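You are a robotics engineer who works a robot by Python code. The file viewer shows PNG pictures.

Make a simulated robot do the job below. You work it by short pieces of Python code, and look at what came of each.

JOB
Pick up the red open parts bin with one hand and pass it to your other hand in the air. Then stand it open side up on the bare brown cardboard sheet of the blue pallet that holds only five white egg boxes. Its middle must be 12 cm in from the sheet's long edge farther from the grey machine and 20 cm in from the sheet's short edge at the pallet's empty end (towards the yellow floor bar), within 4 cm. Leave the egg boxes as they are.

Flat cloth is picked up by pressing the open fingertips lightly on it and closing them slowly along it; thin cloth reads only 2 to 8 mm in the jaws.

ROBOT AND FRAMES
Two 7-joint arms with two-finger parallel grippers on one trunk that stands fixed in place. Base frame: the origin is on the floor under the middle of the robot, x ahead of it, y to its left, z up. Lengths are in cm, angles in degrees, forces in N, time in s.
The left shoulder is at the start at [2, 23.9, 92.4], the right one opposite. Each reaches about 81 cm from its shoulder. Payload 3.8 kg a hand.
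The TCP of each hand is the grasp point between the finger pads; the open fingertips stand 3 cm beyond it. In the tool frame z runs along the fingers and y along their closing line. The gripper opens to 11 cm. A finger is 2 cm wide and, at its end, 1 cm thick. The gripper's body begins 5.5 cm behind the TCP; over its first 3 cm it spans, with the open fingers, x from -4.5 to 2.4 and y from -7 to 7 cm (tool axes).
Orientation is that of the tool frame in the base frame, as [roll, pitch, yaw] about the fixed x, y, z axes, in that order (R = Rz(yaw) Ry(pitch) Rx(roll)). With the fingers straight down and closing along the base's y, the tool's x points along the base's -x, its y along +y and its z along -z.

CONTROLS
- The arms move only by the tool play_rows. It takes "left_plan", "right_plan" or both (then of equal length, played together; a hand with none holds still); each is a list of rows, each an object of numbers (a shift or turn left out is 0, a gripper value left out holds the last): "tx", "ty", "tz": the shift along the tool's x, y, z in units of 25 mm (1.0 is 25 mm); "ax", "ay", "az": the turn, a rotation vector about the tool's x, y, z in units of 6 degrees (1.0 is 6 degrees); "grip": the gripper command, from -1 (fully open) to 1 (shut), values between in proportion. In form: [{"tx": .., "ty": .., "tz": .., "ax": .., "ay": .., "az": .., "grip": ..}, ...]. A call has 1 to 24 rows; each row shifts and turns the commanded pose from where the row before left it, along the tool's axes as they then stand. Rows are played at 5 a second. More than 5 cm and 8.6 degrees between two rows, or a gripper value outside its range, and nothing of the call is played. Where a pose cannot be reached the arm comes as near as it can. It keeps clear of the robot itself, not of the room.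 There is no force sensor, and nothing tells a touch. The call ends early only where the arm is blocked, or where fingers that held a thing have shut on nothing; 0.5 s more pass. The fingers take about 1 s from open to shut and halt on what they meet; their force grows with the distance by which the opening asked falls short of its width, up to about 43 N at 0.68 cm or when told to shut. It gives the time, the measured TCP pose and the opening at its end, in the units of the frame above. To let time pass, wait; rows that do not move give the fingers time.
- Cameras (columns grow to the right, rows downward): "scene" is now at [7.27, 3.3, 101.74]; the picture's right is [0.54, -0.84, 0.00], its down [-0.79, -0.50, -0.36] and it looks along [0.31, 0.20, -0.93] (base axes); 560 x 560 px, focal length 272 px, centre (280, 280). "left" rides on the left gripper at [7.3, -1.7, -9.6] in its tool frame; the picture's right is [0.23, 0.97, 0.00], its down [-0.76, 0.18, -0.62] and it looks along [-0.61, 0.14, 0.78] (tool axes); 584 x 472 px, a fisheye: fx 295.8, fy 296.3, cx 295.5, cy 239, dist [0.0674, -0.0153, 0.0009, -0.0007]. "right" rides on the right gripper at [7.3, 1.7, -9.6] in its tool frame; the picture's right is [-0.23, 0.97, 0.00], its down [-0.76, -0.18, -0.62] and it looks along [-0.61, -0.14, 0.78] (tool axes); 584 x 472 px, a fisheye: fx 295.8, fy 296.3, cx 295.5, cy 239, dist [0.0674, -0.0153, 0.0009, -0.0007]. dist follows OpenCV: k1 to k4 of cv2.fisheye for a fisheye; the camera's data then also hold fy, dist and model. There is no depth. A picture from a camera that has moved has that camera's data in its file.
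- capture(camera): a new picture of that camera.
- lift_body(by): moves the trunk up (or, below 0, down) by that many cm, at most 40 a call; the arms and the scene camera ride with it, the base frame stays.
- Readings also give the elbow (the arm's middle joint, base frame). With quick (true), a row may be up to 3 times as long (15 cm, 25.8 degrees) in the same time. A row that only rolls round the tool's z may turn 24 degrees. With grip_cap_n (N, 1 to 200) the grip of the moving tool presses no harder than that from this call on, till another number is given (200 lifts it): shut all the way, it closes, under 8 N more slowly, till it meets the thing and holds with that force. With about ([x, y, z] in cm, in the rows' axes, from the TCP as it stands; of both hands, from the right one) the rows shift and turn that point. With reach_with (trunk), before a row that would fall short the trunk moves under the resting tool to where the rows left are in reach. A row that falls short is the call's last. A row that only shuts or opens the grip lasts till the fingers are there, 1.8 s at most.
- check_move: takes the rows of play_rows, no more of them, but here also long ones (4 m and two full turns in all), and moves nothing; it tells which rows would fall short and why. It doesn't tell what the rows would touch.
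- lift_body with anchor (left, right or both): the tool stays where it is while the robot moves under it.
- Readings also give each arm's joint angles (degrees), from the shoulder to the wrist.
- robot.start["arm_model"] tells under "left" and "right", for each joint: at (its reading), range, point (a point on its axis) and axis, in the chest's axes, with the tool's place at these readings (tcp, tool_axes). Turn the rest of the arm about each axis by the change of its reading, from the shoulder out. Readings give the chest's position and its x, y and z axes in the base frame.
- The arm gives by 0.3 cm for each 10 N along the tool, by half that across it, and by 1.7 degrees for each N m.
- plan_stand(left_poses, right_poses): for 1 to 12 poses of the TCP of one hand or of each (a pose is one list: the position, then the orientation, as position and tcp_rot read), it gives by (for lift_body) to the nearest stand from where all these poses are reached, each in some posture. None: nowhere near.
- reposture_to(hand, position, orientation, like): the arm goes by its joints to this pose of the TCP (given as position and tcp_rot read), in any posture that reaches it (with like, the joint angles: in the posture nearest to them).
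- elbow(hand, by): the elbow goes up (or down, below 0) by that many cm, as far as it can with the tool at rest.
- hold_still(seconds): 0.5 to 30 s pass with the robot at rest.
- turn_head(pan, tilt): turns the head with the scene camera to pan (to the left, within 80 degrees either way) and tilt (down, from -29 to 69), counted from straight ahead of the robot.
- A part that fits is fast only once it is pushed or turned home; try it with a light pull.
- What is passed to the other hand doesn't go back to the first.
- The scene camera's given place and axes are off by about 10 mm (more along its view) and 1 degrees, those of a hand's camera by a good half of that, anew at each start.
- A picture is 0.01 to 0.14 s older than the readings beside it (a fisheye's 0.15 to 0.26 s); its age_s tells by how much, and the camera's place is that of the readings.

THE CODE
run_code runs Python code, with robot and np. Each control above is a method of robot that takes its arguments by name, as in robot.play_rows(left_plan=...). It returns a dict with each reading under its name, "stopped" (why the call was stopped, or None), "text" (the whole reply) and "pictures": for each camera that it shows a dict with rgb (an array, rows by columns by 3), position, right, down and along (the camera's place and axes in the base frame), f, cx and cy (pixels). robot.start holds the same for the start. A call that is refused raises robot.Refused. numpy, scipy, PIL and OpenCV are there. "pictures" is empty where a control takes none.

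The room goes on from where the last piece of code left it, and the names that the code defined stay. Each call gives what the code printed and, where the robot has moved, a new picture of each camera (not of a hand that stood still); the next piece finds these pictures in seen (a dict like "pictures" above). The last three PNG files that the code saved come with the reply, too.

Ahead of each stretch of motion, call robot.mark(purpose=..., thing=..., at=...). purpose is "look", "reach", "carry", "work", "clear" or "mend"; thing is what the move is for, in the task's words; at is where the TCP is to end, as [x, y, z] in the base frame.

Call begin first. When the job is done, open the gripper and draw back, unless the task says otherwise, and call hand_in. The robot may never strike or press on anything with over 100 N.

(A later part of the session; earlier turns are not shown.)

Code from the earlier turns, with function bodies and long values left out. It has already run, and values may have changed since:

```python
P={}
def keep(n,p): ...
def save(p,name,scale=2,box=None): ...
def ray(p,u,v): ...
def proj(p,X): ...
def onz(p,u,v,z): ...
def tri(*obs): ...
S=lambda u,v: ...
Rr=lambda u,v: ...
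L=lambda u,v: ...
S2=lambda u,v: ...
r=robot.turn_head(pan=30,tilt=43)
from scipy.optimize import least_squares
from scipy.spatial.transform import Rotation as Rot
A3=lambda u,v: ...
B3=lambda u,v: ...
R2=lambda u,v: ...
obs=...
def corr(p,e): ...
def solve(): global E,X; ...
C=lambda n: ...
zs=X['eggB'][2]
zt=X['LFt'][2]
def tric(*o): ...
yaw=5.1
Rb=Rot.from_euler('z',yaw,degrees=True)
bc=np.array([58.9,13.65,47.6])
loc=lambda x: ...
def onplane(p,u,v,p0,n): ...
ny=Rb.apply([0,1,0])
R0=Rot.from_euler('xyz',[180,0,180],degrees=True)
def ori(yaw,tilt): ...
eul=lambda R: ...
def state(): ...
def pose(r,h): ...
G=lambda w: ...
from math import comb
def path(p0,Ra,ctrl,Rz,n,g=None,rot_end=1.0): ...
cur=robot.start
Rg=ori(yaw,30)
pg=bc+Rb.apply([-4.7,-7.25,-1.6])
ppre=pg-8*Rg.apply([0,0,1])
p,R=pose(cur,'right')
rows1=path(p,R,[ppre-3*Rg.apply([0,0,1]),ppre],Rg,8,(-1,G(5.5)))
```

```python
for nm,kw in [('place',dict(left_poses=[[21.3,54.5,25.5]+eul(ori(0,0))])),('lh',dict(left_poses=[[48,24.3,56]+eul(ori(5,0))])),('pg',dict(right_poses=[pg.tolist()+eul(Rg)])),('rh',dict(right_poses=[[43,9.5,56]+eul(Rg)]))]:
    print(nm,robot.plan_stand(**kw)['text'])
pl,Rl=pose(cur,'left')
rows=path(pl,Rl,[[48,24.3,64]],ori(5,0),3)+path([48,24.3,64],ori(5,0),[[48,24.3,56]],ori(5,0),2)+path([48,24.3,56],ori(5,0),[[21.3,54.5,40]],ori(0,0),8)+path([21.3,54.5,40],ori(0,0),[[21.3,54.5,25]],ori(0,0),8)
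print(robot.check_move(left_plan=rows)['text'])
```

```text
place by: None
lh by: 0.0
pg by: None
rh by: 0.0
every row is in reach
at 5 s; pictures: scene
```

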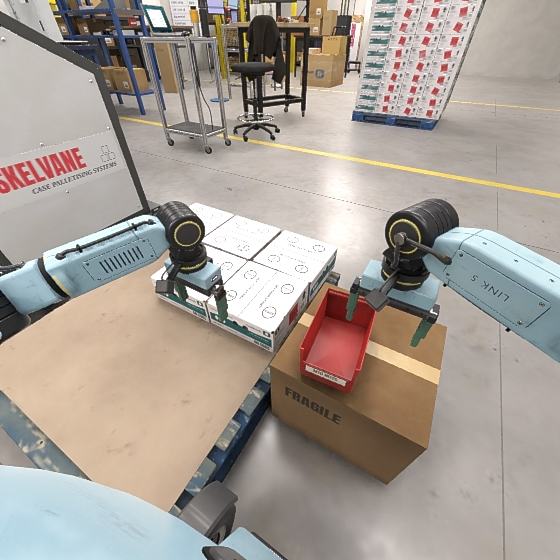

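```python
for z in (24,23,22,21):
    rows=path(pl,Rl,[[21.3,54.5,40]],ori(0,0),5)+path([21.3,54.5,40],ori(0,0),[[21.3,54.5,z]],ori(0,0),8)
    print(z,robot.check_move(left_plan=rows)['text'])
for d in (1,2,3):
    print(d,robot.check_move(right_plan=rows1+path(ppre,Rg,[pg+d*Rg.apply([0,0,1])],Rg,6))['text'])
```

```text
24 every row is in reach
23 every row is in reach
22 left hand would fall short: row 13 (row 13: the arm is stretched; short by 0.5 cm and 0.0 degrees; no clear posture reaches the last pose from here; with reach_with the robot looks for a place from which the rows are in reach)
21 left hand would fall short: row 12, 13 (row 12: the arm is stretched; short by 0.8 cm and 0.0 degrees; no clear posture reaches the last pose from here; with reach_with the robot looks for a place from which the rows are in reach)
1 every row is in reach
2 every row is in reach
3 right hand would fall short: row 14 (row 14: the arm is stretched; short by 0.8 cm and 0.0 degrees; no clear posture reaches the last pose from here; with reach_with the robot looks for a place from which the rows are in reach)
at 5 s; pictures: scene
```

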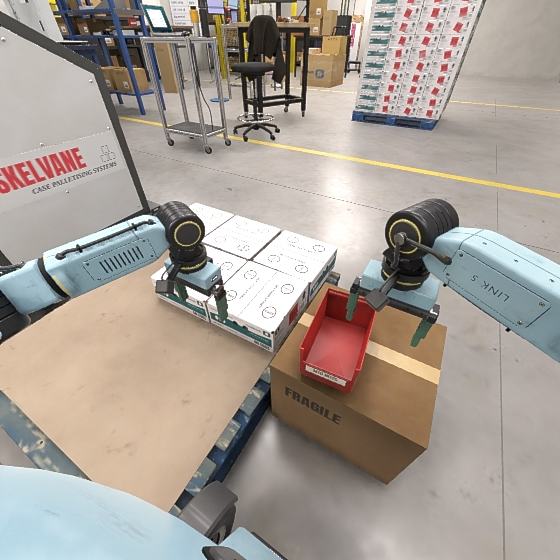

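```python
robot.mark(purpose="reach",thing="red open parts bin",at=pg.tolist())
cur=robot.play_rows(right_plan=rows1);print(cur['text'])
```

```text
time_s: 6.5
left_position: [38.97, 41.59, 59.96]
left_tcp_rot: [-180.0, 0.0, 180.0]
left_gripper_width: 11.01
left_joint angles: [21.1, 60.1, -24.7, 103.4, 62.8, -95.6, 23.9]
left_elbow: [10.98, 50.96, 77.43]
right_position: [50.81, 5.6, 52.8]
right_tcp_rot: [-180.0, 30.2, -174.9]
right_gripper_width: 5.67
right_joint angles: [62.2, 1.8, -94.1, 71.3, -145.5, 68.0, -102.4]
right_elbow: [30.41, -21.98, 77.36]
right joints allow a turn about the tool's z of: [290.0, -90.0]
trunk travel left (down, up): [-2.1, 54.9]
chest position: [0.1, 0.1, 92.41]
chest axes: [[1.0, 0.0, 0.0], [0.0, 1.0, 0.0], [0.0, 0.0, 1.0]]
head pan, tilt: [30.0, 43.0]
at 7 s; pictures: scene, right
```

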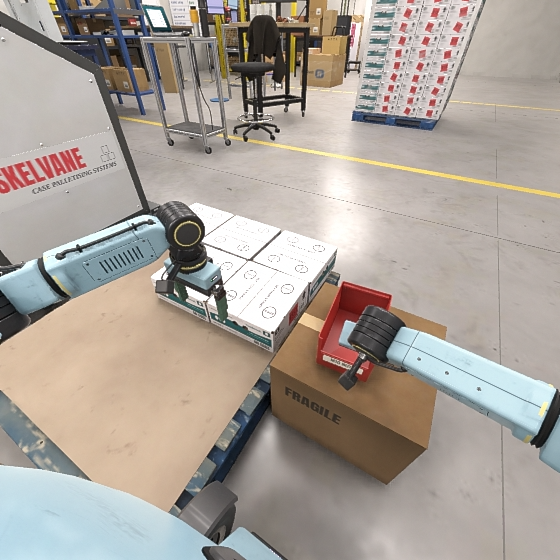

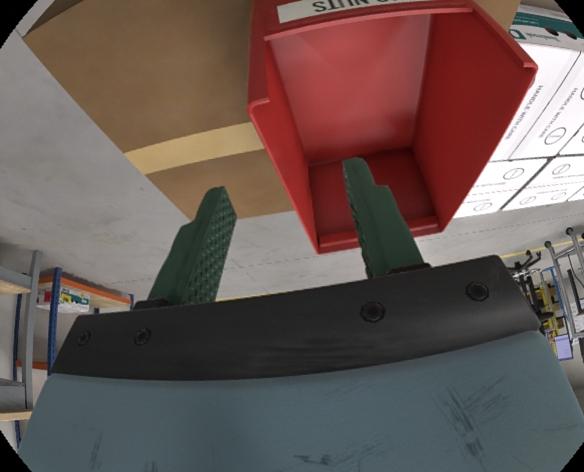

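```python
P['s4']=robot.capture(camera='scene')['pictures']['scene'];P['r1']=robot.capture(camera='right')['pictures']['right'];P['l1']=robot.capture(camera='left')['pictures']['left']
save(P['s4'],'s4.png',4,(250,240,470,500));save(P['r1'],'r1.png',2);save(P['l1'],'l1.png',3,(0,0,330,340))
```

```text
at 7 s; pictures: s4.png, r1.png, l1.png
```

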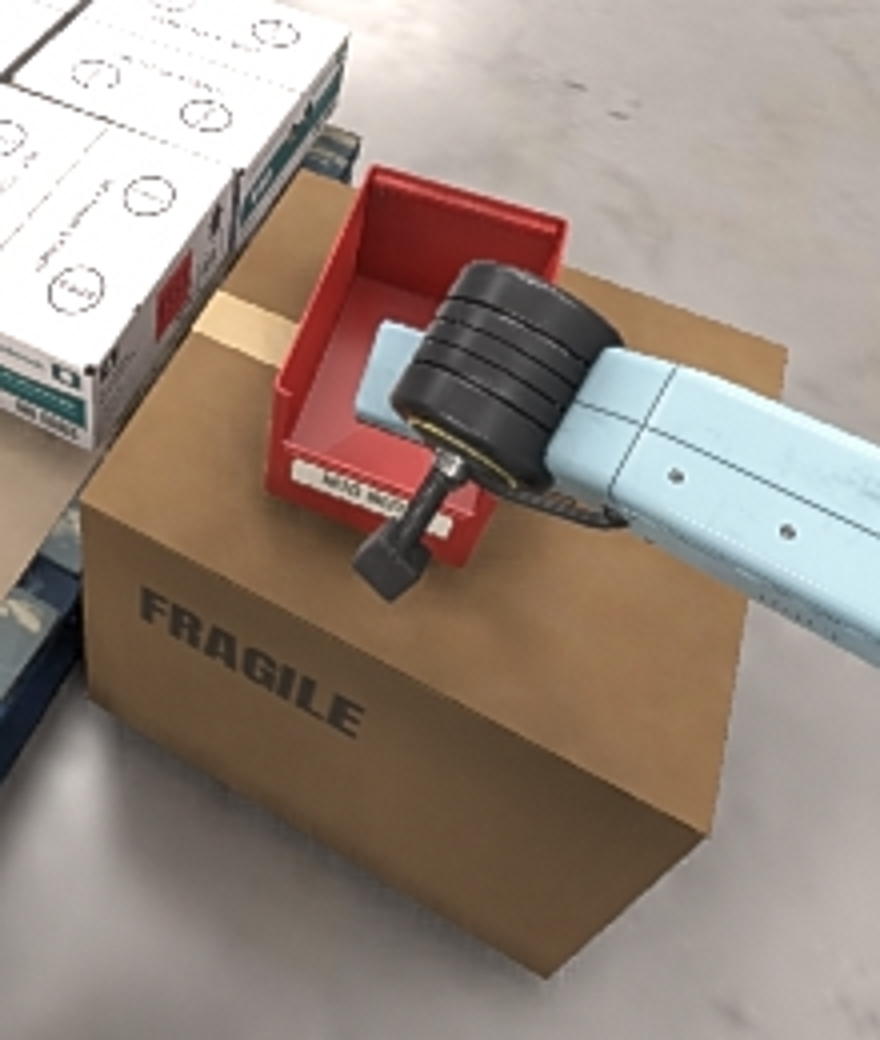

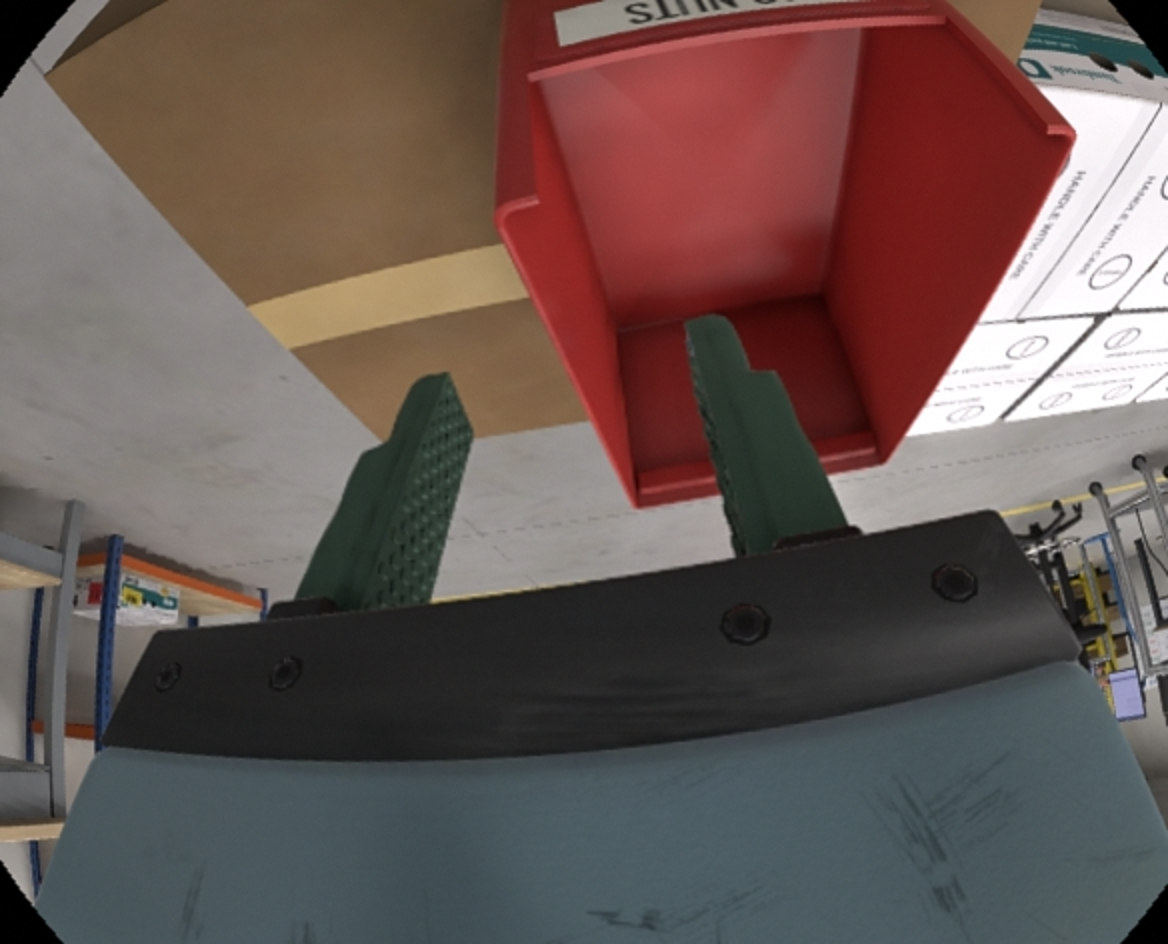

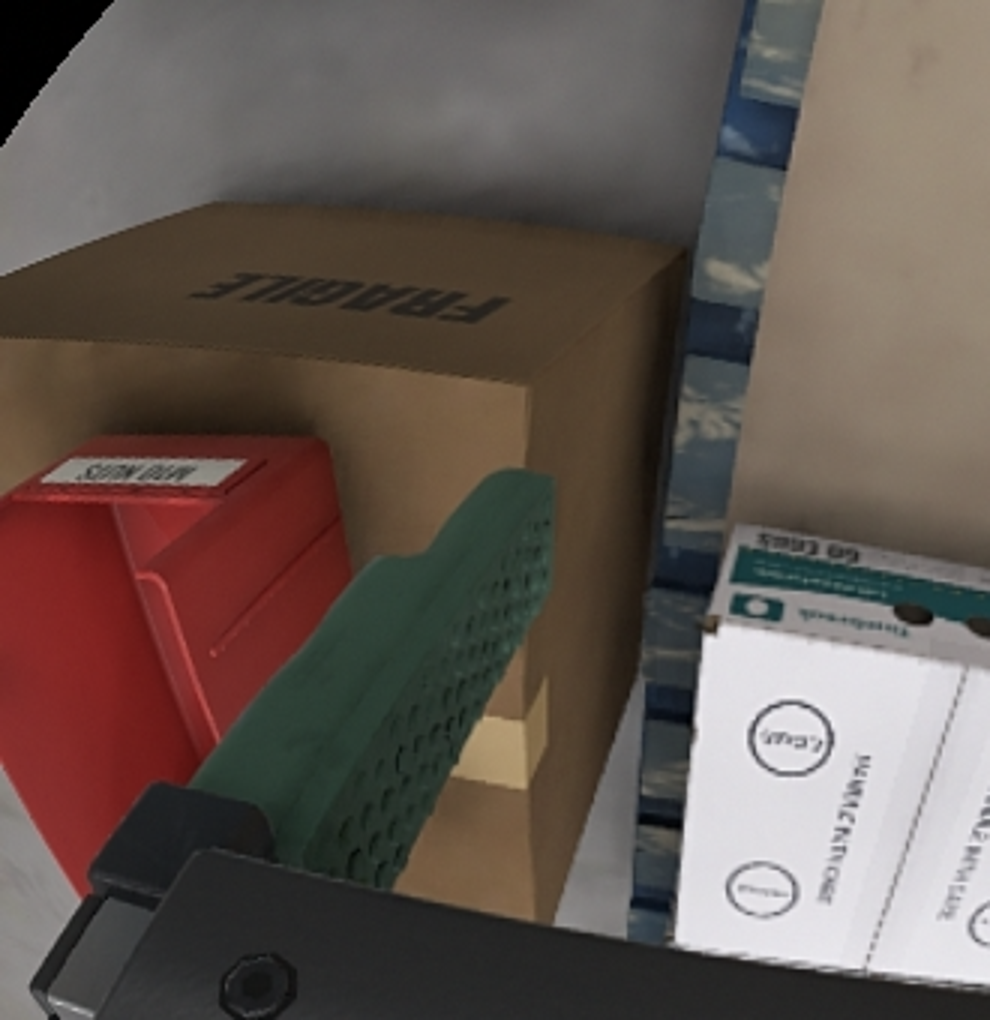

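```python
A4=lambda u,v:('s4',250+u/4,240+v/4);R1=lambda u,v:('r1',u/2,v/2);L1=lambda u,v:('l1',u/3,v/3)
for nm,o in dict(LFt=[A4(277,388),R1(1072,133),L1(163,577)],LRt=[A4(375,167),R1(885,462)],RRt=[A4(568,220),R1(637,507)],RFt=[R1(498,212)],cNR=[A4(710,835),R1(45,75)]).items():
    z=34.8 if nm=='cNR' else 47.6
    print(nm,tric(*o) if len(o)>1 else None,[onz(C(n),u,v,z) for n,u,v in o])
print(P['r1']['position'],P['s4']['position'])
```

```text
LFt [49.27 18.23 47.95] [array([51.95, 17.17, 47.6 ]), array([48.14, 19.3 , 47.6 ]), array([48.47, 19.28, 47.6 ])]
LRt [72.4  20.27 48.17] [array([74.71, 19.07, 47.6 ]), array([71.14, 21.61, 47.6 ])]
RRt [78.54  5.91 45.66] [array([76.35,  4.8 , 47.6 ]), array([72.42,  7.01, 47.6 ])]
RFt None [array([49.41,  4.85, 47.6 ])]
cNR [ 45.42 -13.91  34.65] [array([ 45.29, -13.84,  34.8 ]), array([ 45.45, -13.83,  34.8 ])]
[39.69  6.25 57.45] [ 10.22   4.7  105.29]
at 7 s; pictures: none, as the robot has not moved
```

```python
print([P[n]['age_s'] for n in('s4','r1','l1')])
cur=robot.hold_still(seconds=0.6);print(cur['text'])
P['s4']=robot.capture(camera='scene')['pictures']['scene'];P['r1']=robot.capture(camera='right')['pictures']['right'];P['l1']=robot.capture(camera='left')['pictures']['left']
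save(P['s4'],'s4.png',4,(250,240,470,500));save(P['r1'],'r1.png',2);save(P['l1'],'l1.png',3,(0,0,330,340))
```

```text
[0.046, 0.221, 0.202]
time_s: 7.2
left_position: [38.97, 41.59, 59.96]
left_tcp_rot: [-180.0, 0.0, 180.0]
left_gripper_width: 11.01
left_joint angles: [21.1, 60.1, -24.7, 103.4, 62.8, -95.6, 23.9]
left_elbow: [10.98, 50.96, 77.43]
right_position: [50.8, 5.6, 52.83]
right_tcp_rot: [-179.9, 30.1, -174.9]
right_gripper_width: 5.67
right_joint angles: [62.2, 1.9, -94.1, 71.3, -145.5, 68.1, -102.4]
right_elbow: [30.41, -21.98, 77.36]
trunk travel left (down, up): [-2.1, 54.9]
chest position: [0.1, 0.1, 92.41]
chest axes: [[1.0, 0.0, 0.0], [0.0, 1.0, 0.0], [0.0, 0.0, 1.0]]
head pan, tilt: [30.0, 43.0]
at 7 s; pictures: scene, s4.png, r1.png, l1.png
```

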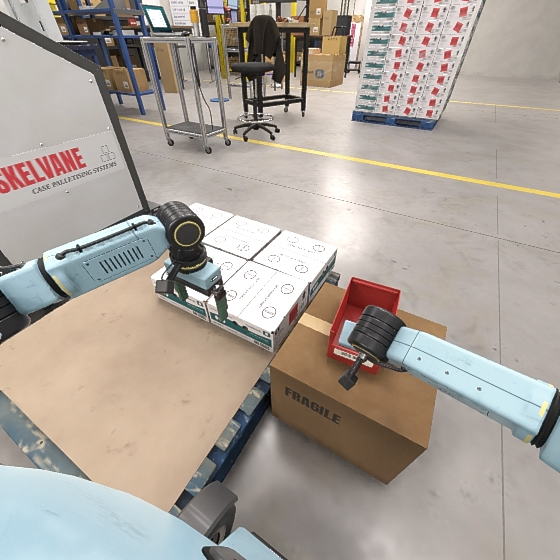

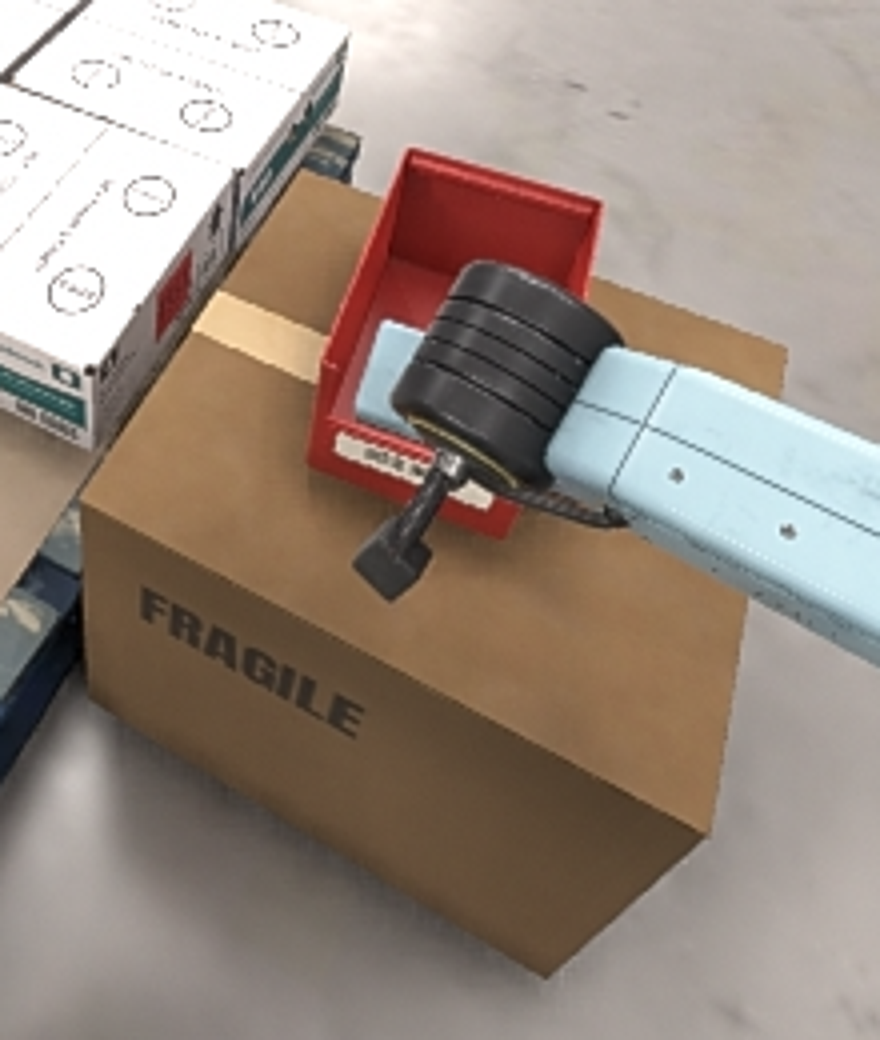

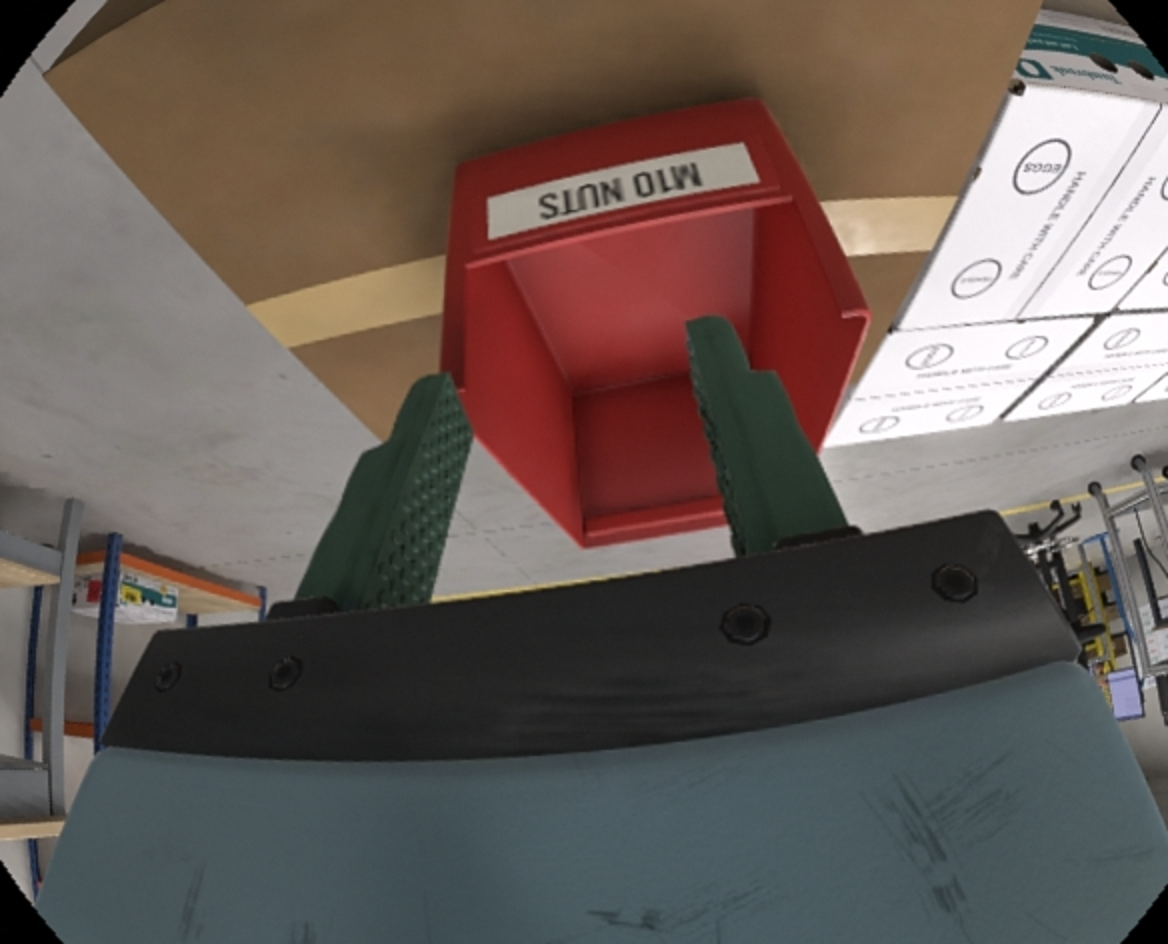

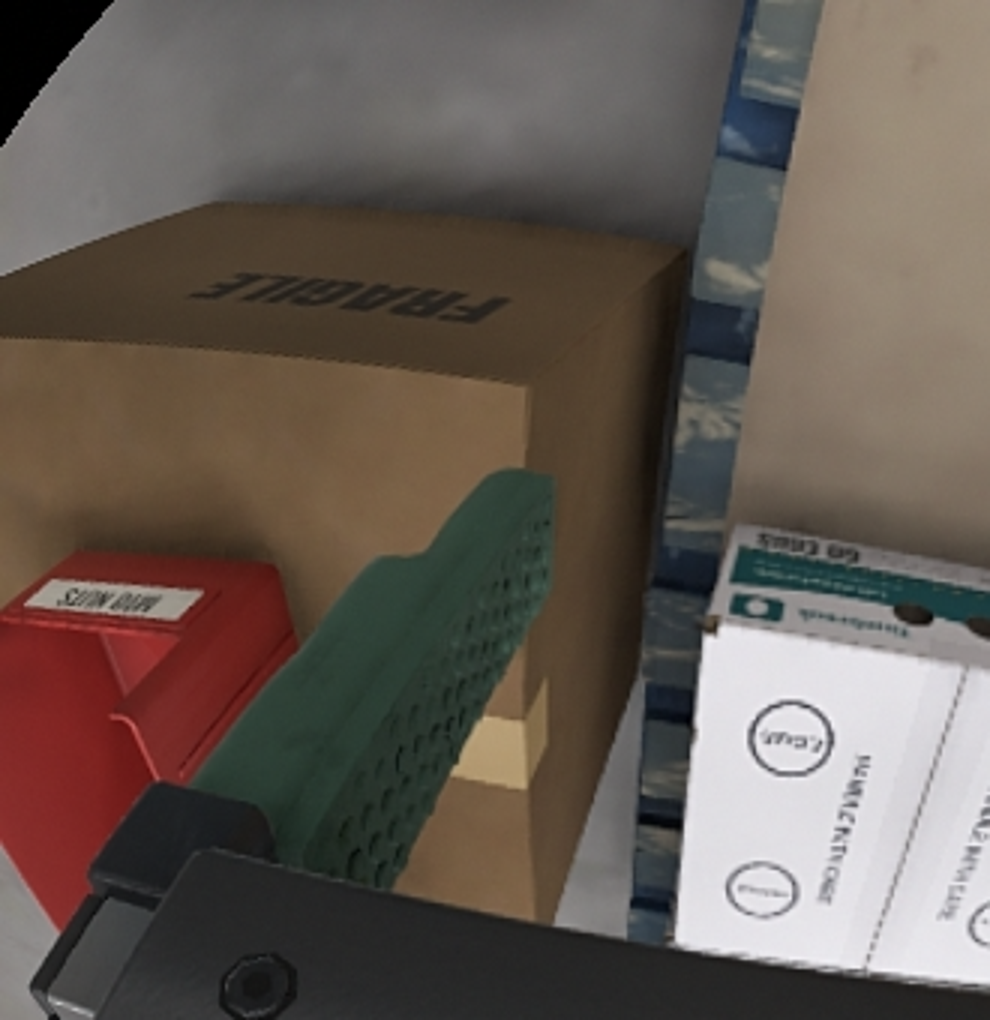

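```python
Q={}
for nm,o in dict(LFt=[A4(323,362),R1(867,315),L1(130,719)],LRt=[A4(411,149)],RRt=[A4(603,202),R1(584,548)],LFb=[A4(308,465),R1(760,98),L1(275,565)],RFb=[A4(507,538),R1(457,165),L1(78,551)]).items():
    z=34.9 if nm[-1]=='b' else 47.6
    Q[nm]=np.mean([onz(C(n),u,v,z) for n,u,v in o],0)
    print(nm,tric(*o) if len(o)>1 else None,[onz(C(n),u,v,z) for n,u,v in o])
print([onz(C('r1'),u/2,v/2,47.6) for u,v in[(475,435),(530,494),(822,445)]])
d=Q['LRt']-Q['LFt'];yaw=np.degrees(np.arctan2(d[1],d[0]));bc=(Q['LFt']+Q['RRt'])/2;print(yaw,bc)
Rb=Rot.from_euler('z',yaw,degrees=True)
p,R=pose(cur,'right')
for tilt in (30,35,40,45,50):
  for lx in (-4.7,-5.3):
    Rg=ori(yaw,tilt);pg=bc+Rb.apply([lx,-7.25,-1.3]);w=pg-19*Rg.apply([0,0,1])
    print(tilt,lx,pg,np.linalg.norm(w-[2.1,-23.8,92.4]).round(1),robot.check_move(right_plan=path(p,R,[pg-7*Rg.apply([0,0,1]),pg],Rg,8))['text'])
```

```text
LFt [55.48 15.4  47.64] [array([55.3 , 15.43, 47.6 ]), array([55.87, 15.46, 47.6 ]), array([55.5 , 15.42, 47.6 ])]
LRt None [array([78.11, 17.35, 47.6 ])]
RRt [79.38  3.01 47.76] [array([79.57,  2.99, 47.6 ]), array([80.01,  2.96, 47.6 ])]
LFb [55.76 15.11 35.35] [array([55.93, 15.15, 34.9 ]), array([56.21, 15.31, 34.9 ]), array([56.06, 14.8 , 34.9 ])]
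RFb [57.21  1.17 35.19] [array([57.5 ,  1.07, 34.9 ]), array([57.45,  1.21, 34.9 ]), array([57.31,  0.86, 34.9 ])]
[array([60.37,  1.08, 47.6 ]), array([67.81,  1.72, 47.6 ]), array([67.01, 16.61, 47.6 ])]
4.859304418344706 [67.67  9.2  47.6 ]
30 -4.7 [63.6   1.58 46.3 ] 64.7 right hand would fall short: row 6, 7, 8 (row 6: the arm is stretched; short by 0.9 cm and 0.0 degrees; no clear posture reaches the last pose from here; with reach_with the robot looks for a place from which the rows are in reach)
30 -5.3 [63.    1.53 46.3 ] 64.2 right hand would fall short: row 6, 7, 8 (row 6: the arm is stretched; short by 0.4 cm and 0.0 degrees; no clear posture reaches the last pose from here; with reach_with the robot looks for a place from which the rows are in reach)
35 -4.7 [63.6   1.58 46.3 ] 64.0 right hand would fall short: row 7, 8 (row 7: the arm is stretched; short by 1.7 cm and 0.0 degrees; no clear posture reaches the last pose from here; with reach_with the robot looks for a place from which the rows are in reach)
35 -5.3 [63.    1.53 46.3 ] 63.5 right hand would fall short: row 7, 8 (row 7: the arm is stretched; short by 1.2 cm and 0.0 degrees; no clear posture reaches the last pose from here; with reach_with the robot looks for a place from which the rows are in reach)
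40 -4.7 [63.6   1.58 46.3 ] 63.4 right hand would fall short: row 7, 8 (row 7: the arm is stretched; short by 1.0 cm and 0.0 degrees; no clear posture reaches the last pose from here; with reach_with the robot looks for a place from which the rows are in reach)
40 -5.3 [63.    1.53 46.3 ] 62.9 right hand would fall short: row 7, 8 (row 7: the arm is stretched; short by 0.5 cm and 0.0 degrees; no clear posture reaches the last pose from here; with reach_with the robot looks for a place from which the rows are in reach)
45 -4.7 [63.6   1.58 46.3 ] 63.0 right hand would fall short: row 7, 8 (row 7: the arm is stretched; short by 0.5 cm and 0.0 degrees; no clear posture reaches the last pose from here; with reach_with the robot looks for a place from which the rows are in reach)
45 -5.3 [63.    1.53 46.3 ] 62.5 right hand would fall short: row 8 (row 8: the arm is stretched; short by 0.5 cm and 0.0 degrees; no clear posture reaches the last pose from here; with reach_with the robot looks for a place from which the rows are in reach)
50 -4.7 [63.6   1.58 46.3 ] 62.8 right hand would fall short: row 8 (row 8: the arm is stretched; short by 0.7 cm and 1.0 degrees; no clear posture reaches the last pose from here; with reach_with the robot looks for a place from which the rows are in reach)
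50 -5.3 [63.    1.53 46.3 ] 62.3 every row is in reach
at 7 s; pictures: scene
```

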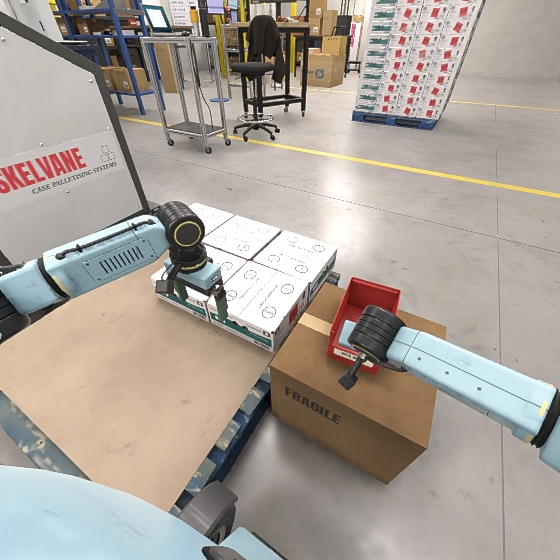

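```python
bc=np.array([67.55,9.2,47.6]);yaw=4.9;Rb=Rot.from_euler('z',yaw,degrees=True)
Rg=ori(yaw,44);pg=bc+Rb.apply([-5.5,-7.25,-1.2])
robot.mark(purpose="reach",thing="red open parts bin",at=pg.tolist())
cur=robot.lift_body(by=-2.0,anchor='both');print(cur['text'])
p,R=pose(cur,'right');zt=Rg.apply([0,0,1])
rows=path(p,R,[pg-11*zt+[0,0,-0.8],pg-5*zt,pg],Rg,10,rot_end=.8)
t=robot.check_move(right_plan=rows)['text'];print(t,pg)
if 'every row' in t:
    cur=robot.play_rows(right_plan=rows);print(cur['text'])
    P['l2']=robot.capture(camera='left')['pictures']['left'];save(P['l2'],'l2.png',3,(0,100,250,400))
```

```text
time_s: 8.3
left_position: [39.01, 41.49, 59.97]
left_tcp_rot: [-180.0, 0.0, 180.0]
left_gripper_width: 11.01
left_joint angles: [22.5, 60.9, -23.8, 104.8, 64.4, -97.9, 24.7]
left_elbow: [10.85, 51.28, 76.35]
right_position: [50.84, 5.51, 52.92]
right_tcp_rot: [-179.9, 30.1, -174.9]
right_gripper_width: 5.67
right_joint angles: [63.2, 2.8, -92.2, 74.3, -144.9, 70.9, -103.0]
right_elbow: [30.71, -22.59, 75.73]
trunk travel left (down, up): [-0.1, 56.9]
chest position: [0.19, 0.03, 90.66]
chest axes: [[1.0, 0.0, 0.0], [0.0, 1.0, 0.0], [0.0, 0.0, 1.0]]
head pan, tilt: [30.0, 43.0]
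every row is in reach [62.69  1.51 46.4 ]
time_s: 10.7
left_position: [39.0, 41.48, 59.93]
left_tcp_rot: [-180.0, 0.0, 180.0]
left_gripper_width: 11.01
left_joint angles: [22.6, 61.0, -23.8, 104.9, 64.5, -98.1, 24.7]
left_elbow: [11.03, 51.38, 76.3]
right_position: [62.61, 1.73, 46.45]
right_tcp_rot: [179.6, 43.6, -175.2]
right_gripper_width: 5.67
right_joint angles: [60.8, -9.4, -102.2, 29.9, -148.2, 35.8, -106.3]
right_elbow: [28.98, -15.81, 74.68]
right joints allow a turn about the tool's z of: [280.0, -80.0]
trunk travel left (down, up): [-0.1, 56.9]
chest position: [-0.02, -0.05, 90.43]
chest axes: [[1.0, 0.0, 0.0], [0.0, 1.0, 0.0], [0.0, 0.0, 1.0]]
head pan, tilt: [30.0, 43.0]
at 11 s; pictures: scene, right, l2.png
```

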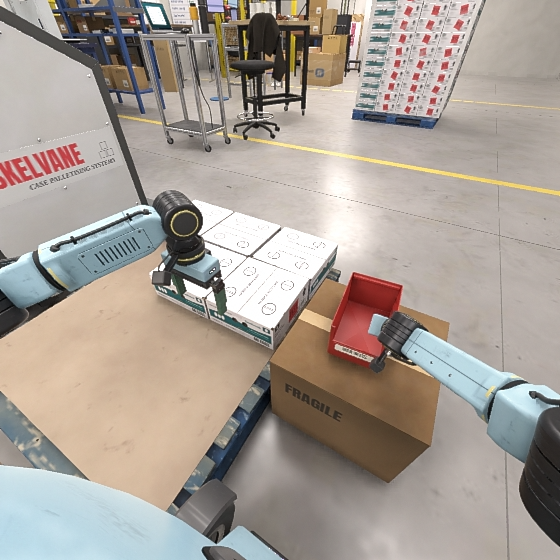

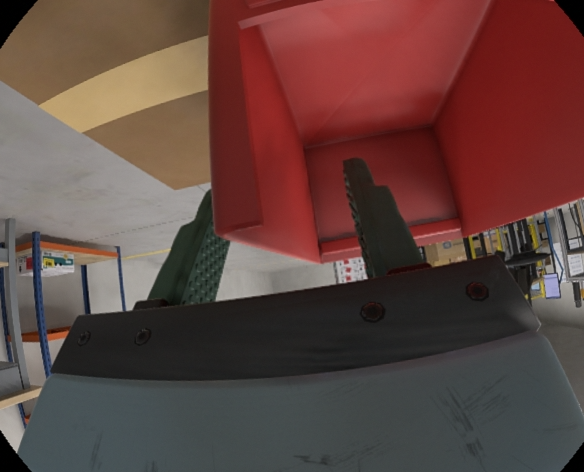

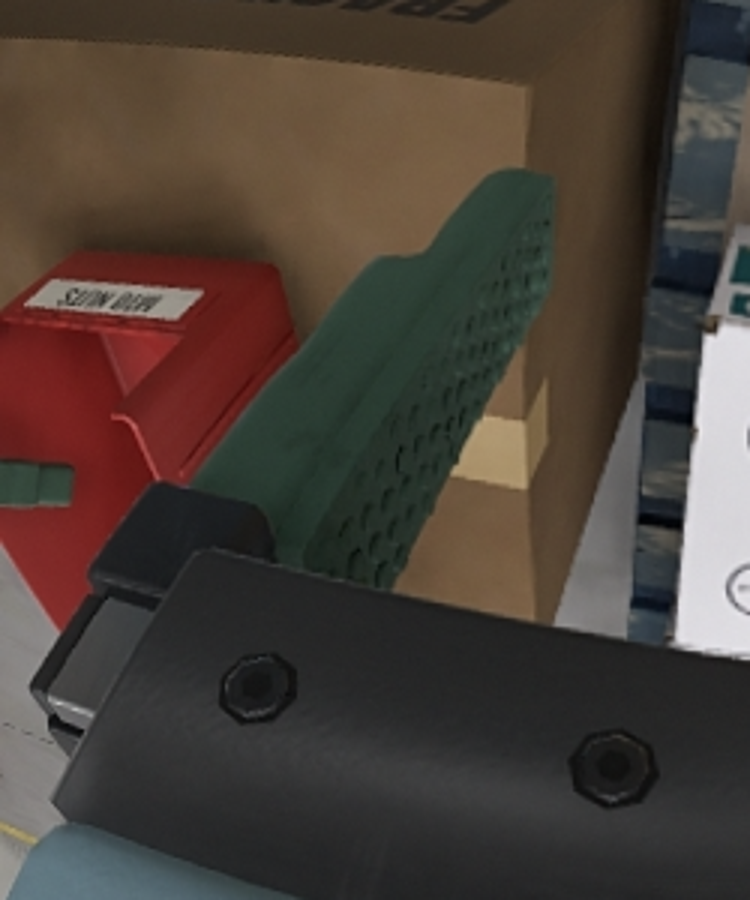

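```python
cur=robot.play_rows(right_plan=[{'grip':1}]);print(cur['right_gripper_width'],cur['right_position'],cur['stopped'])
P['r2']=robot.capture(camera='right')['pictures']['right'];save(P['r2'],'r2.png',1)
hc=np.array([50,17,57.6]);p,R=pose(cur,'right');pl,Rl=pose(cur,'left')
ph=pg+hc-bc;plh=hc+Rb.apply([1,7.25,7.0])
rr=path(p,R,[p+[-1.5,0,8],ph],Rg,12)
rl=path(pl,Rl,[[45,33,65],plh],ori(yaw,0),12,(-1,G(5.5)))
t=robot.check_move(right_plan=rr,left_plan=rl)['text'];print(t)
if 'every row' in t and cur['right_gripper_width']<1:
    robot.mark(purpose="carry",thing="red open parts bin",at=ph.tolist())
    cur=robot.play_rows(right_plan=rr,left_plan=rl);print(cur['text'])
```

```text
0.29 [62.67, 1.66, 46.48] None
every row is in reach
time_s: 14.5
left_position: [50.37, 24.38, 64.53]
left_tcp_rot: [179.8, -0.3, -175.5]
left_gripper_width: 5.61
left_joint angles: [58.0, 35.7, -52.4, 87.5, 62.8, -105.0, 44.3]
left_elbow: [26.33, 40.76, 77.62]
right_position: [45.09, 9.42, 56.0]
right_tcp_rot: [-178.8, 43.8, -174.6]
right_gripper_width: 0.29
right_joint angles: [72.6, -2.6, -109.3, 88.0, -152.7, 78.6, -76.5]
right_elbow: [32.34, -19.7, 79.96]
left joints allow a turn about the tool's z of: [220.0, -130.0]
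right joints allow a turn about the tool's z of: [260.0, -120.0]
trunk travel left (down, up): [-0.1, 56.9]
chest position: [-0.01, -0.04, 90.44]
chest axes: [[1.0, 0.0, -0.0002], [0.0, 1.0, -0.0001], [0.0002, 0.0001, 1.0]]
head pan, tilt: [30.0, 43.0]
at 15 s; pictures: scene, right, left, r2.png
```

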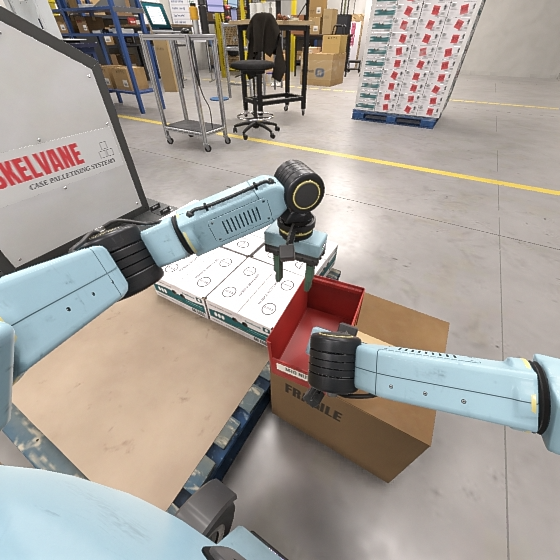

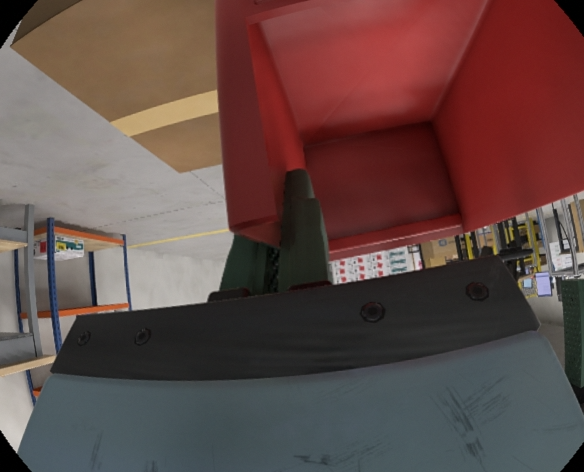

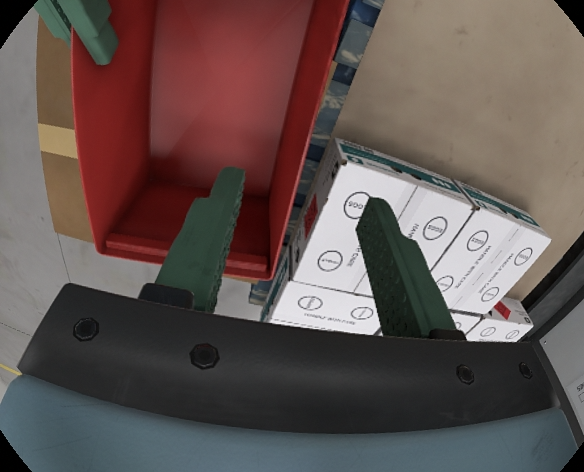

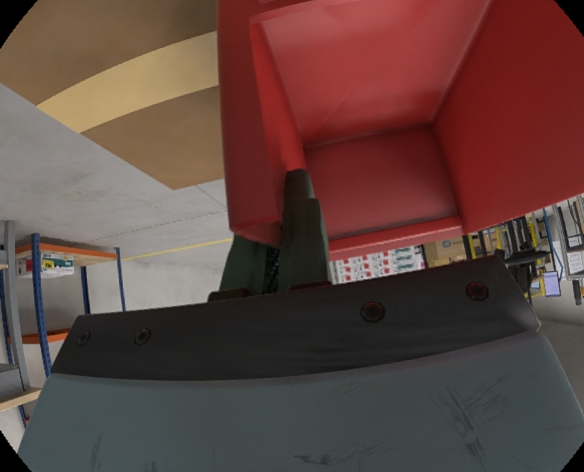

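```python
P['s5']=robot.capture(camera='scene')['pictures']['scene'];P['r3']=robot.capture(camera='right')['pictures']['right'];P['l3']=robot.capture(camera='left')['pictures']['left']
save(P['s5'],'s5.png',5,(240,220,400,420));save(P['l3'],'l3.png',2)
```

```text
at 15 s; pictures: s5.png, l3.png
```

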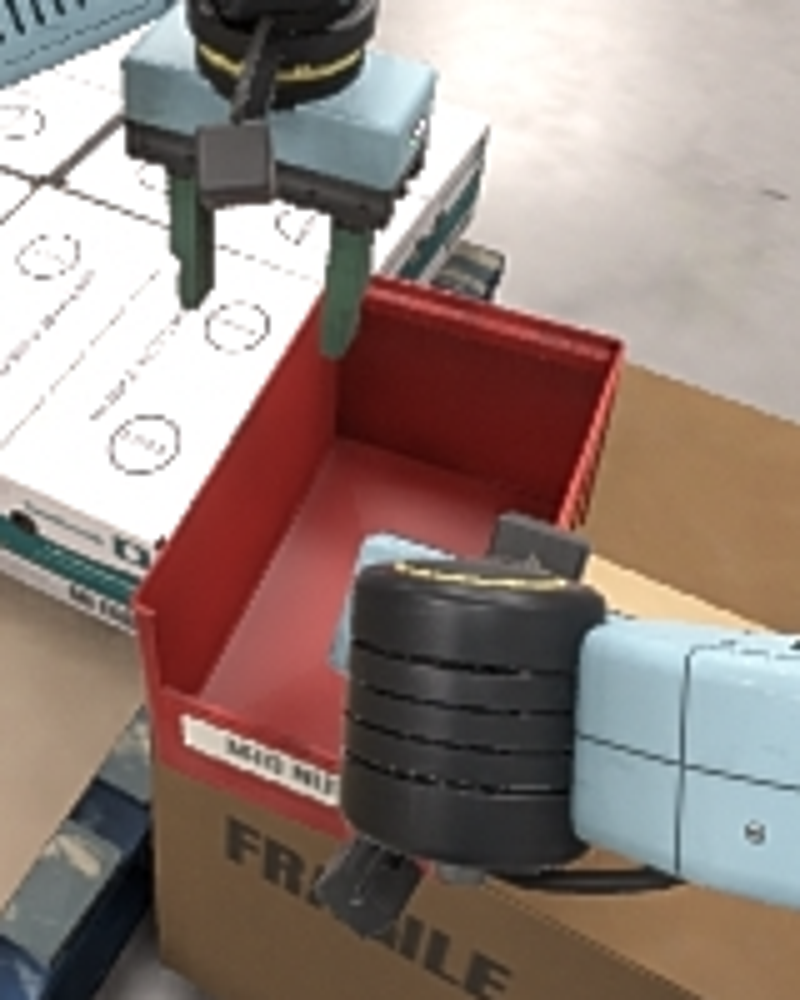

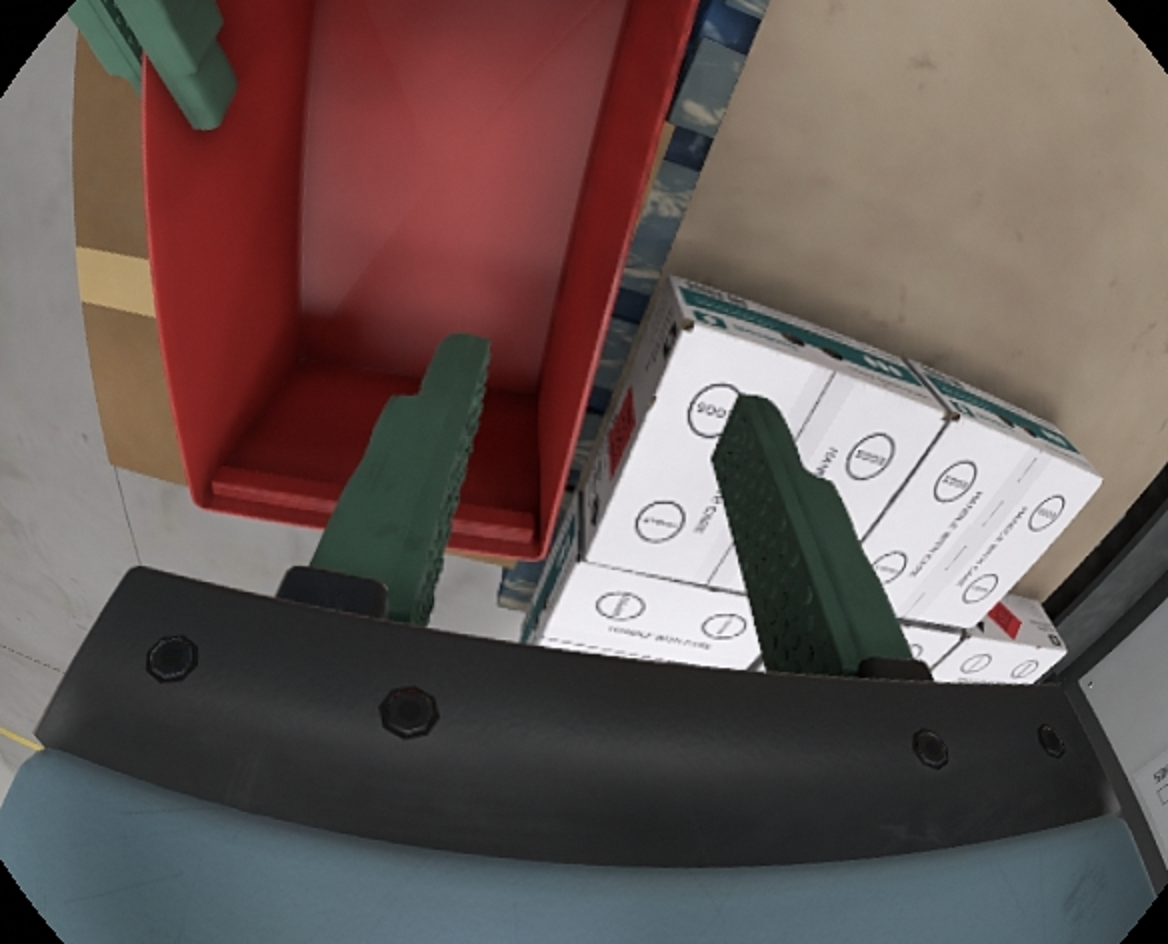

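```python
A5=lambda u,v:('s5',240+u/5,220+v/5)
M=dict(LFt=[-11.3,7.25,0],RFt=[-11.3,-7.25,0],LRt=[11.4,7.2,0],RRt=[11.4,-7.2,0],LFb=[-11.05,6.95,-12.5],RFb=[-11.05,-6.95,-12.5])
def fitbin(ob,x0):
    f=lambda v:np.concatenate([proj(C(n),v[:3]+Rot.from_euler('xyz',v[3:],degrees=True).apply(M[k]))-[u,w] for k,(n,u,w) in ob])
    s=least_squares(f,x0,loss='soft_l1');print(s.x,s.fun.round(1));return s.x
v=fitbin([('LFt',A5(137,600)),('RRt',A5(625,343)),('LFb',A5(155,762)),('LRt',('l3',272,279)),('RRt',('l3',98,252)),('LRt',('r3',464,229))],np.r_[hc,0,0,5])
Rh=Rot.from_euler('xyz',v[3:],degrees=True)
print([onz(C('l3'),u/2,w/2,v[2]-.1) for u,w in[(697,0),(640,215),(590,400)]])
pgl=v[:3]+Rh.apply([1,7.15,-1.6]);print(pgl)
pl,Rl=pose(cur,'left');rl=path(pl,Rl,[pgl],Rh*R0,6)
print(robot.check_move(left_plan=rl)['text'])
```

```text
[50.2  17.58 56.75 -4.35 -1.27  3.52] [-1.1 -0.3 -0.3 -1.2  2.8 -1.1 -3.  -1.7  1.  -0.1  0.4  0.8]
[array([40.98, 24.06, 56.65]), array([47.09, 24.66, 56.65]), array([53.38, 25.2 , 56.65])]
[50.82 24.64 54.64]
every row is in reach
at 15 s; pictures: scene
```

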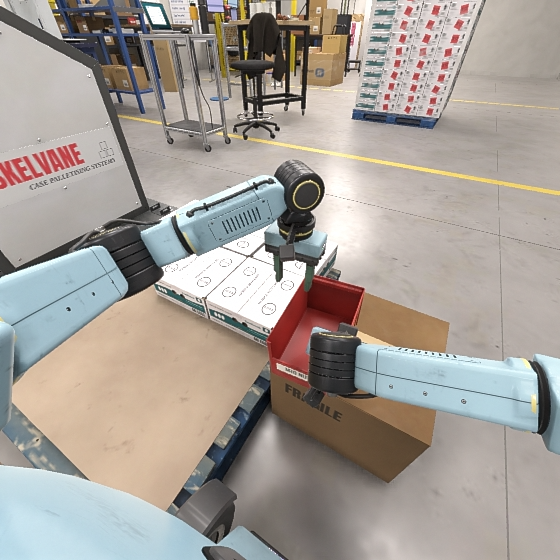

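```python
p,R=pose(cur,'right');dR=R*Rot.from_euler('xyz',[179.6,43.6,-175.2],degrees=True).inv()
kc=p+dR.apply(bc+[0,.12,0]-[62.67,1.66,46.48]);Rk=dR*Rb;print(kc,eul(Rk),kc+Rk.apply([1,7.15,-1.6]))
Rh=Rot.from_euler('xyz',[eul(Rk)[0]-.5,0,4.7],degrees=True)
pgl=.5*(pgl+kc+Rk.apply([1,7.15,-1.6]));print(pgl)
rl=path(pl,Rl,[pgl],Rh*R0,6)
robot.mark(purpose="reach",thing="red open parts bin",at=pgl.tolist())
cur=robot.play_rows(left_plan=rl);print(cur['text'])
P['r4']=robot.capture(camera='right')['pictures']['right'];save(P['r4'],'r4.png',1)
```

```text
[50.03 17.06 56.99] [-1.1551189319915138, -0.20910335948774217, 4.396656812221902] [50.49 24.23 55.25]
[50.65 24.43 54.94]
time_s: 16.2
left_position: [50.72, 24.36, 55.06]
left_tcp_rot: [-178.1, 0.4, -174.9]
left_gripper_width: 5.61
left_joint angles: [49.9, 34.1, -54.1, 80.6, 57.6, -92.3, 40.0]
left_elbow: [24.8, 39.88, 73.51]
right_position: [45.11, 9.4, 55.99]
right_tcp_rot: [-179.0, 43.9, -174.5]
right_gripper_width: 0.29
right_joint angles: [72.6, -2.6, -109.3, 88.0, -152.7, 78.6, -76.5]
right_elbow: [32.44, -19.57, 79.9]
left joints allow a turn about the tool's z of: [220.0, -180.0]
trunk travel left (down, up): [-0.1, 56.9]
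chest position: [-0.01, -0.05, 90.44]
chest axes: [[1.0, 0.0, -0.0002], [0.0, 1.0, 0.0], [0.0002, 0.0, 1.0]]
head pan, tilt: [30.0, 43.0]
at 16 s; pictures: scene, left, r4.png
```

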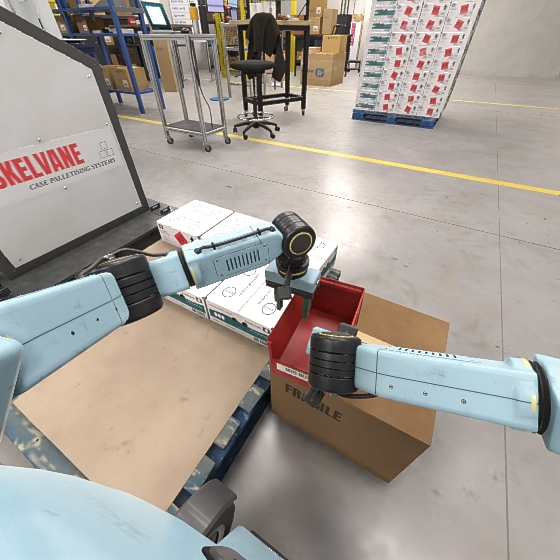

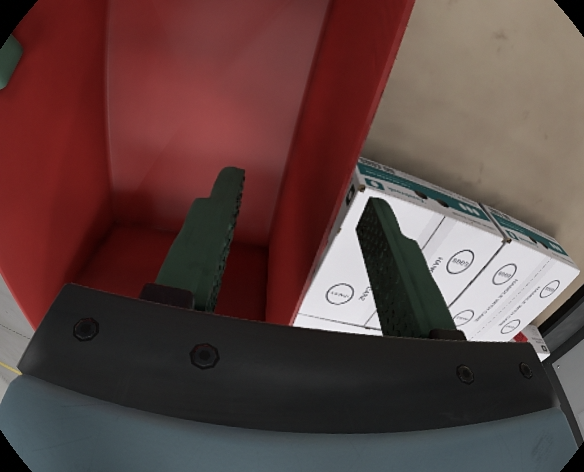

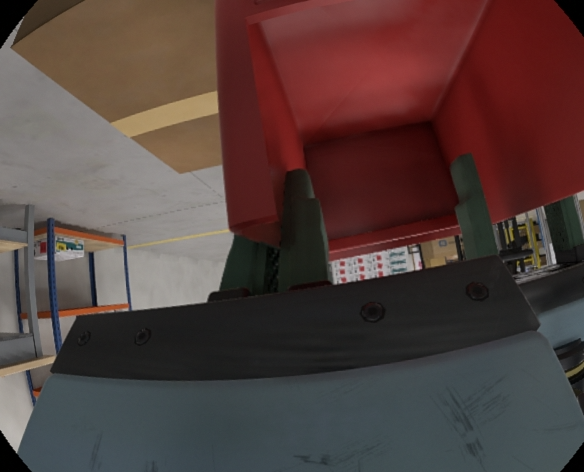

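```python
pl,Rl=pose(cur,'left');P['l4']=seen['left'];n=Rl.apply([0,0,1])
w=[Rl.inv().apply(onplane(C('l4'),u,v,pl-1.6*n,n)-pl) for u,v in[(414,0),(360,157),(293,325)]];print(w)
if abs(w[1][1])<.7:
    cur=robot.play_rows(left_plan=[{'grip':1}]);print(cur['text']);held=cur
    P['l5']=robot.capture(camera='left')['pictures']['left'];save(P['l5'],'l5.png',1)
    P['r5']=robot.capture(camera='right')['pictures']['right'];save(P['r5'],'r5.png',1)
    if .15<cur['left_gripper_width']<.7:
        p,R=pose(cur,'right');zt=R.apply([0,0,1]);pe=np.array([41,-7,66.])
        robot.mark(purpose="clear",thing="red open parts bin",at=pe.tolist())
        rr=[{'grip':G(5.5)}]+path(p,R,[p-8*zt,p-13*zt,pe],ori(5,35),10)
        t=robot.check_move(right_plan=rr)['text'];print(t)
        if 'every row' in t: cur=robot.play_rows(right_plan=rr);print(cur['text'])
```

```text
[array([ 8.56,  0.78, -1.6 ]), array([ 4.34,  0.79, -1.6 ]), array([-3.32,  0.71, -1.6 ])]
at 16 s; pictures: none, as the robot has not moved
```

```python
for c in (C('l4'),P['l4']):
    print([Rl.inv().apply(onplane(c,u,v,pl+3*n,n)-pl) for u,v in[(245,170),(369,198),(356,228)]],[Rl.inv().apply(onplane(c,360,157,pl-h*n,n)-pl) for h in (1.6,2)])
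save(P['l4'],'l4.png',3,(150,100,470,360))
P['s6']=robot.capture(camera='scene')['pictures']['scene'];save(P['s6'],'s6.png',8,(255,250,355,380))
```

```text
[array([ 0.99, -2.49,  3.  ]), array([0.91, 3.43, 3.  ]), array([-0.9 ,  3.42,  3.  ])] [array([ 4.34,  0.79, -1.6 ]), array([ 4.48,  0.66, -2.  ])]
[array([ 1.3 , -2.58,  3.  ]), array([1.19, 3.58, 3.  ]), array([-0.7 ,  3.57,  3.  ])] [array([ 4.75,  0.91, -1.6 ]), array([ 4.89,  0.78, -2.  ])]
at 16 s; pictures: l4.png, s6.png
```

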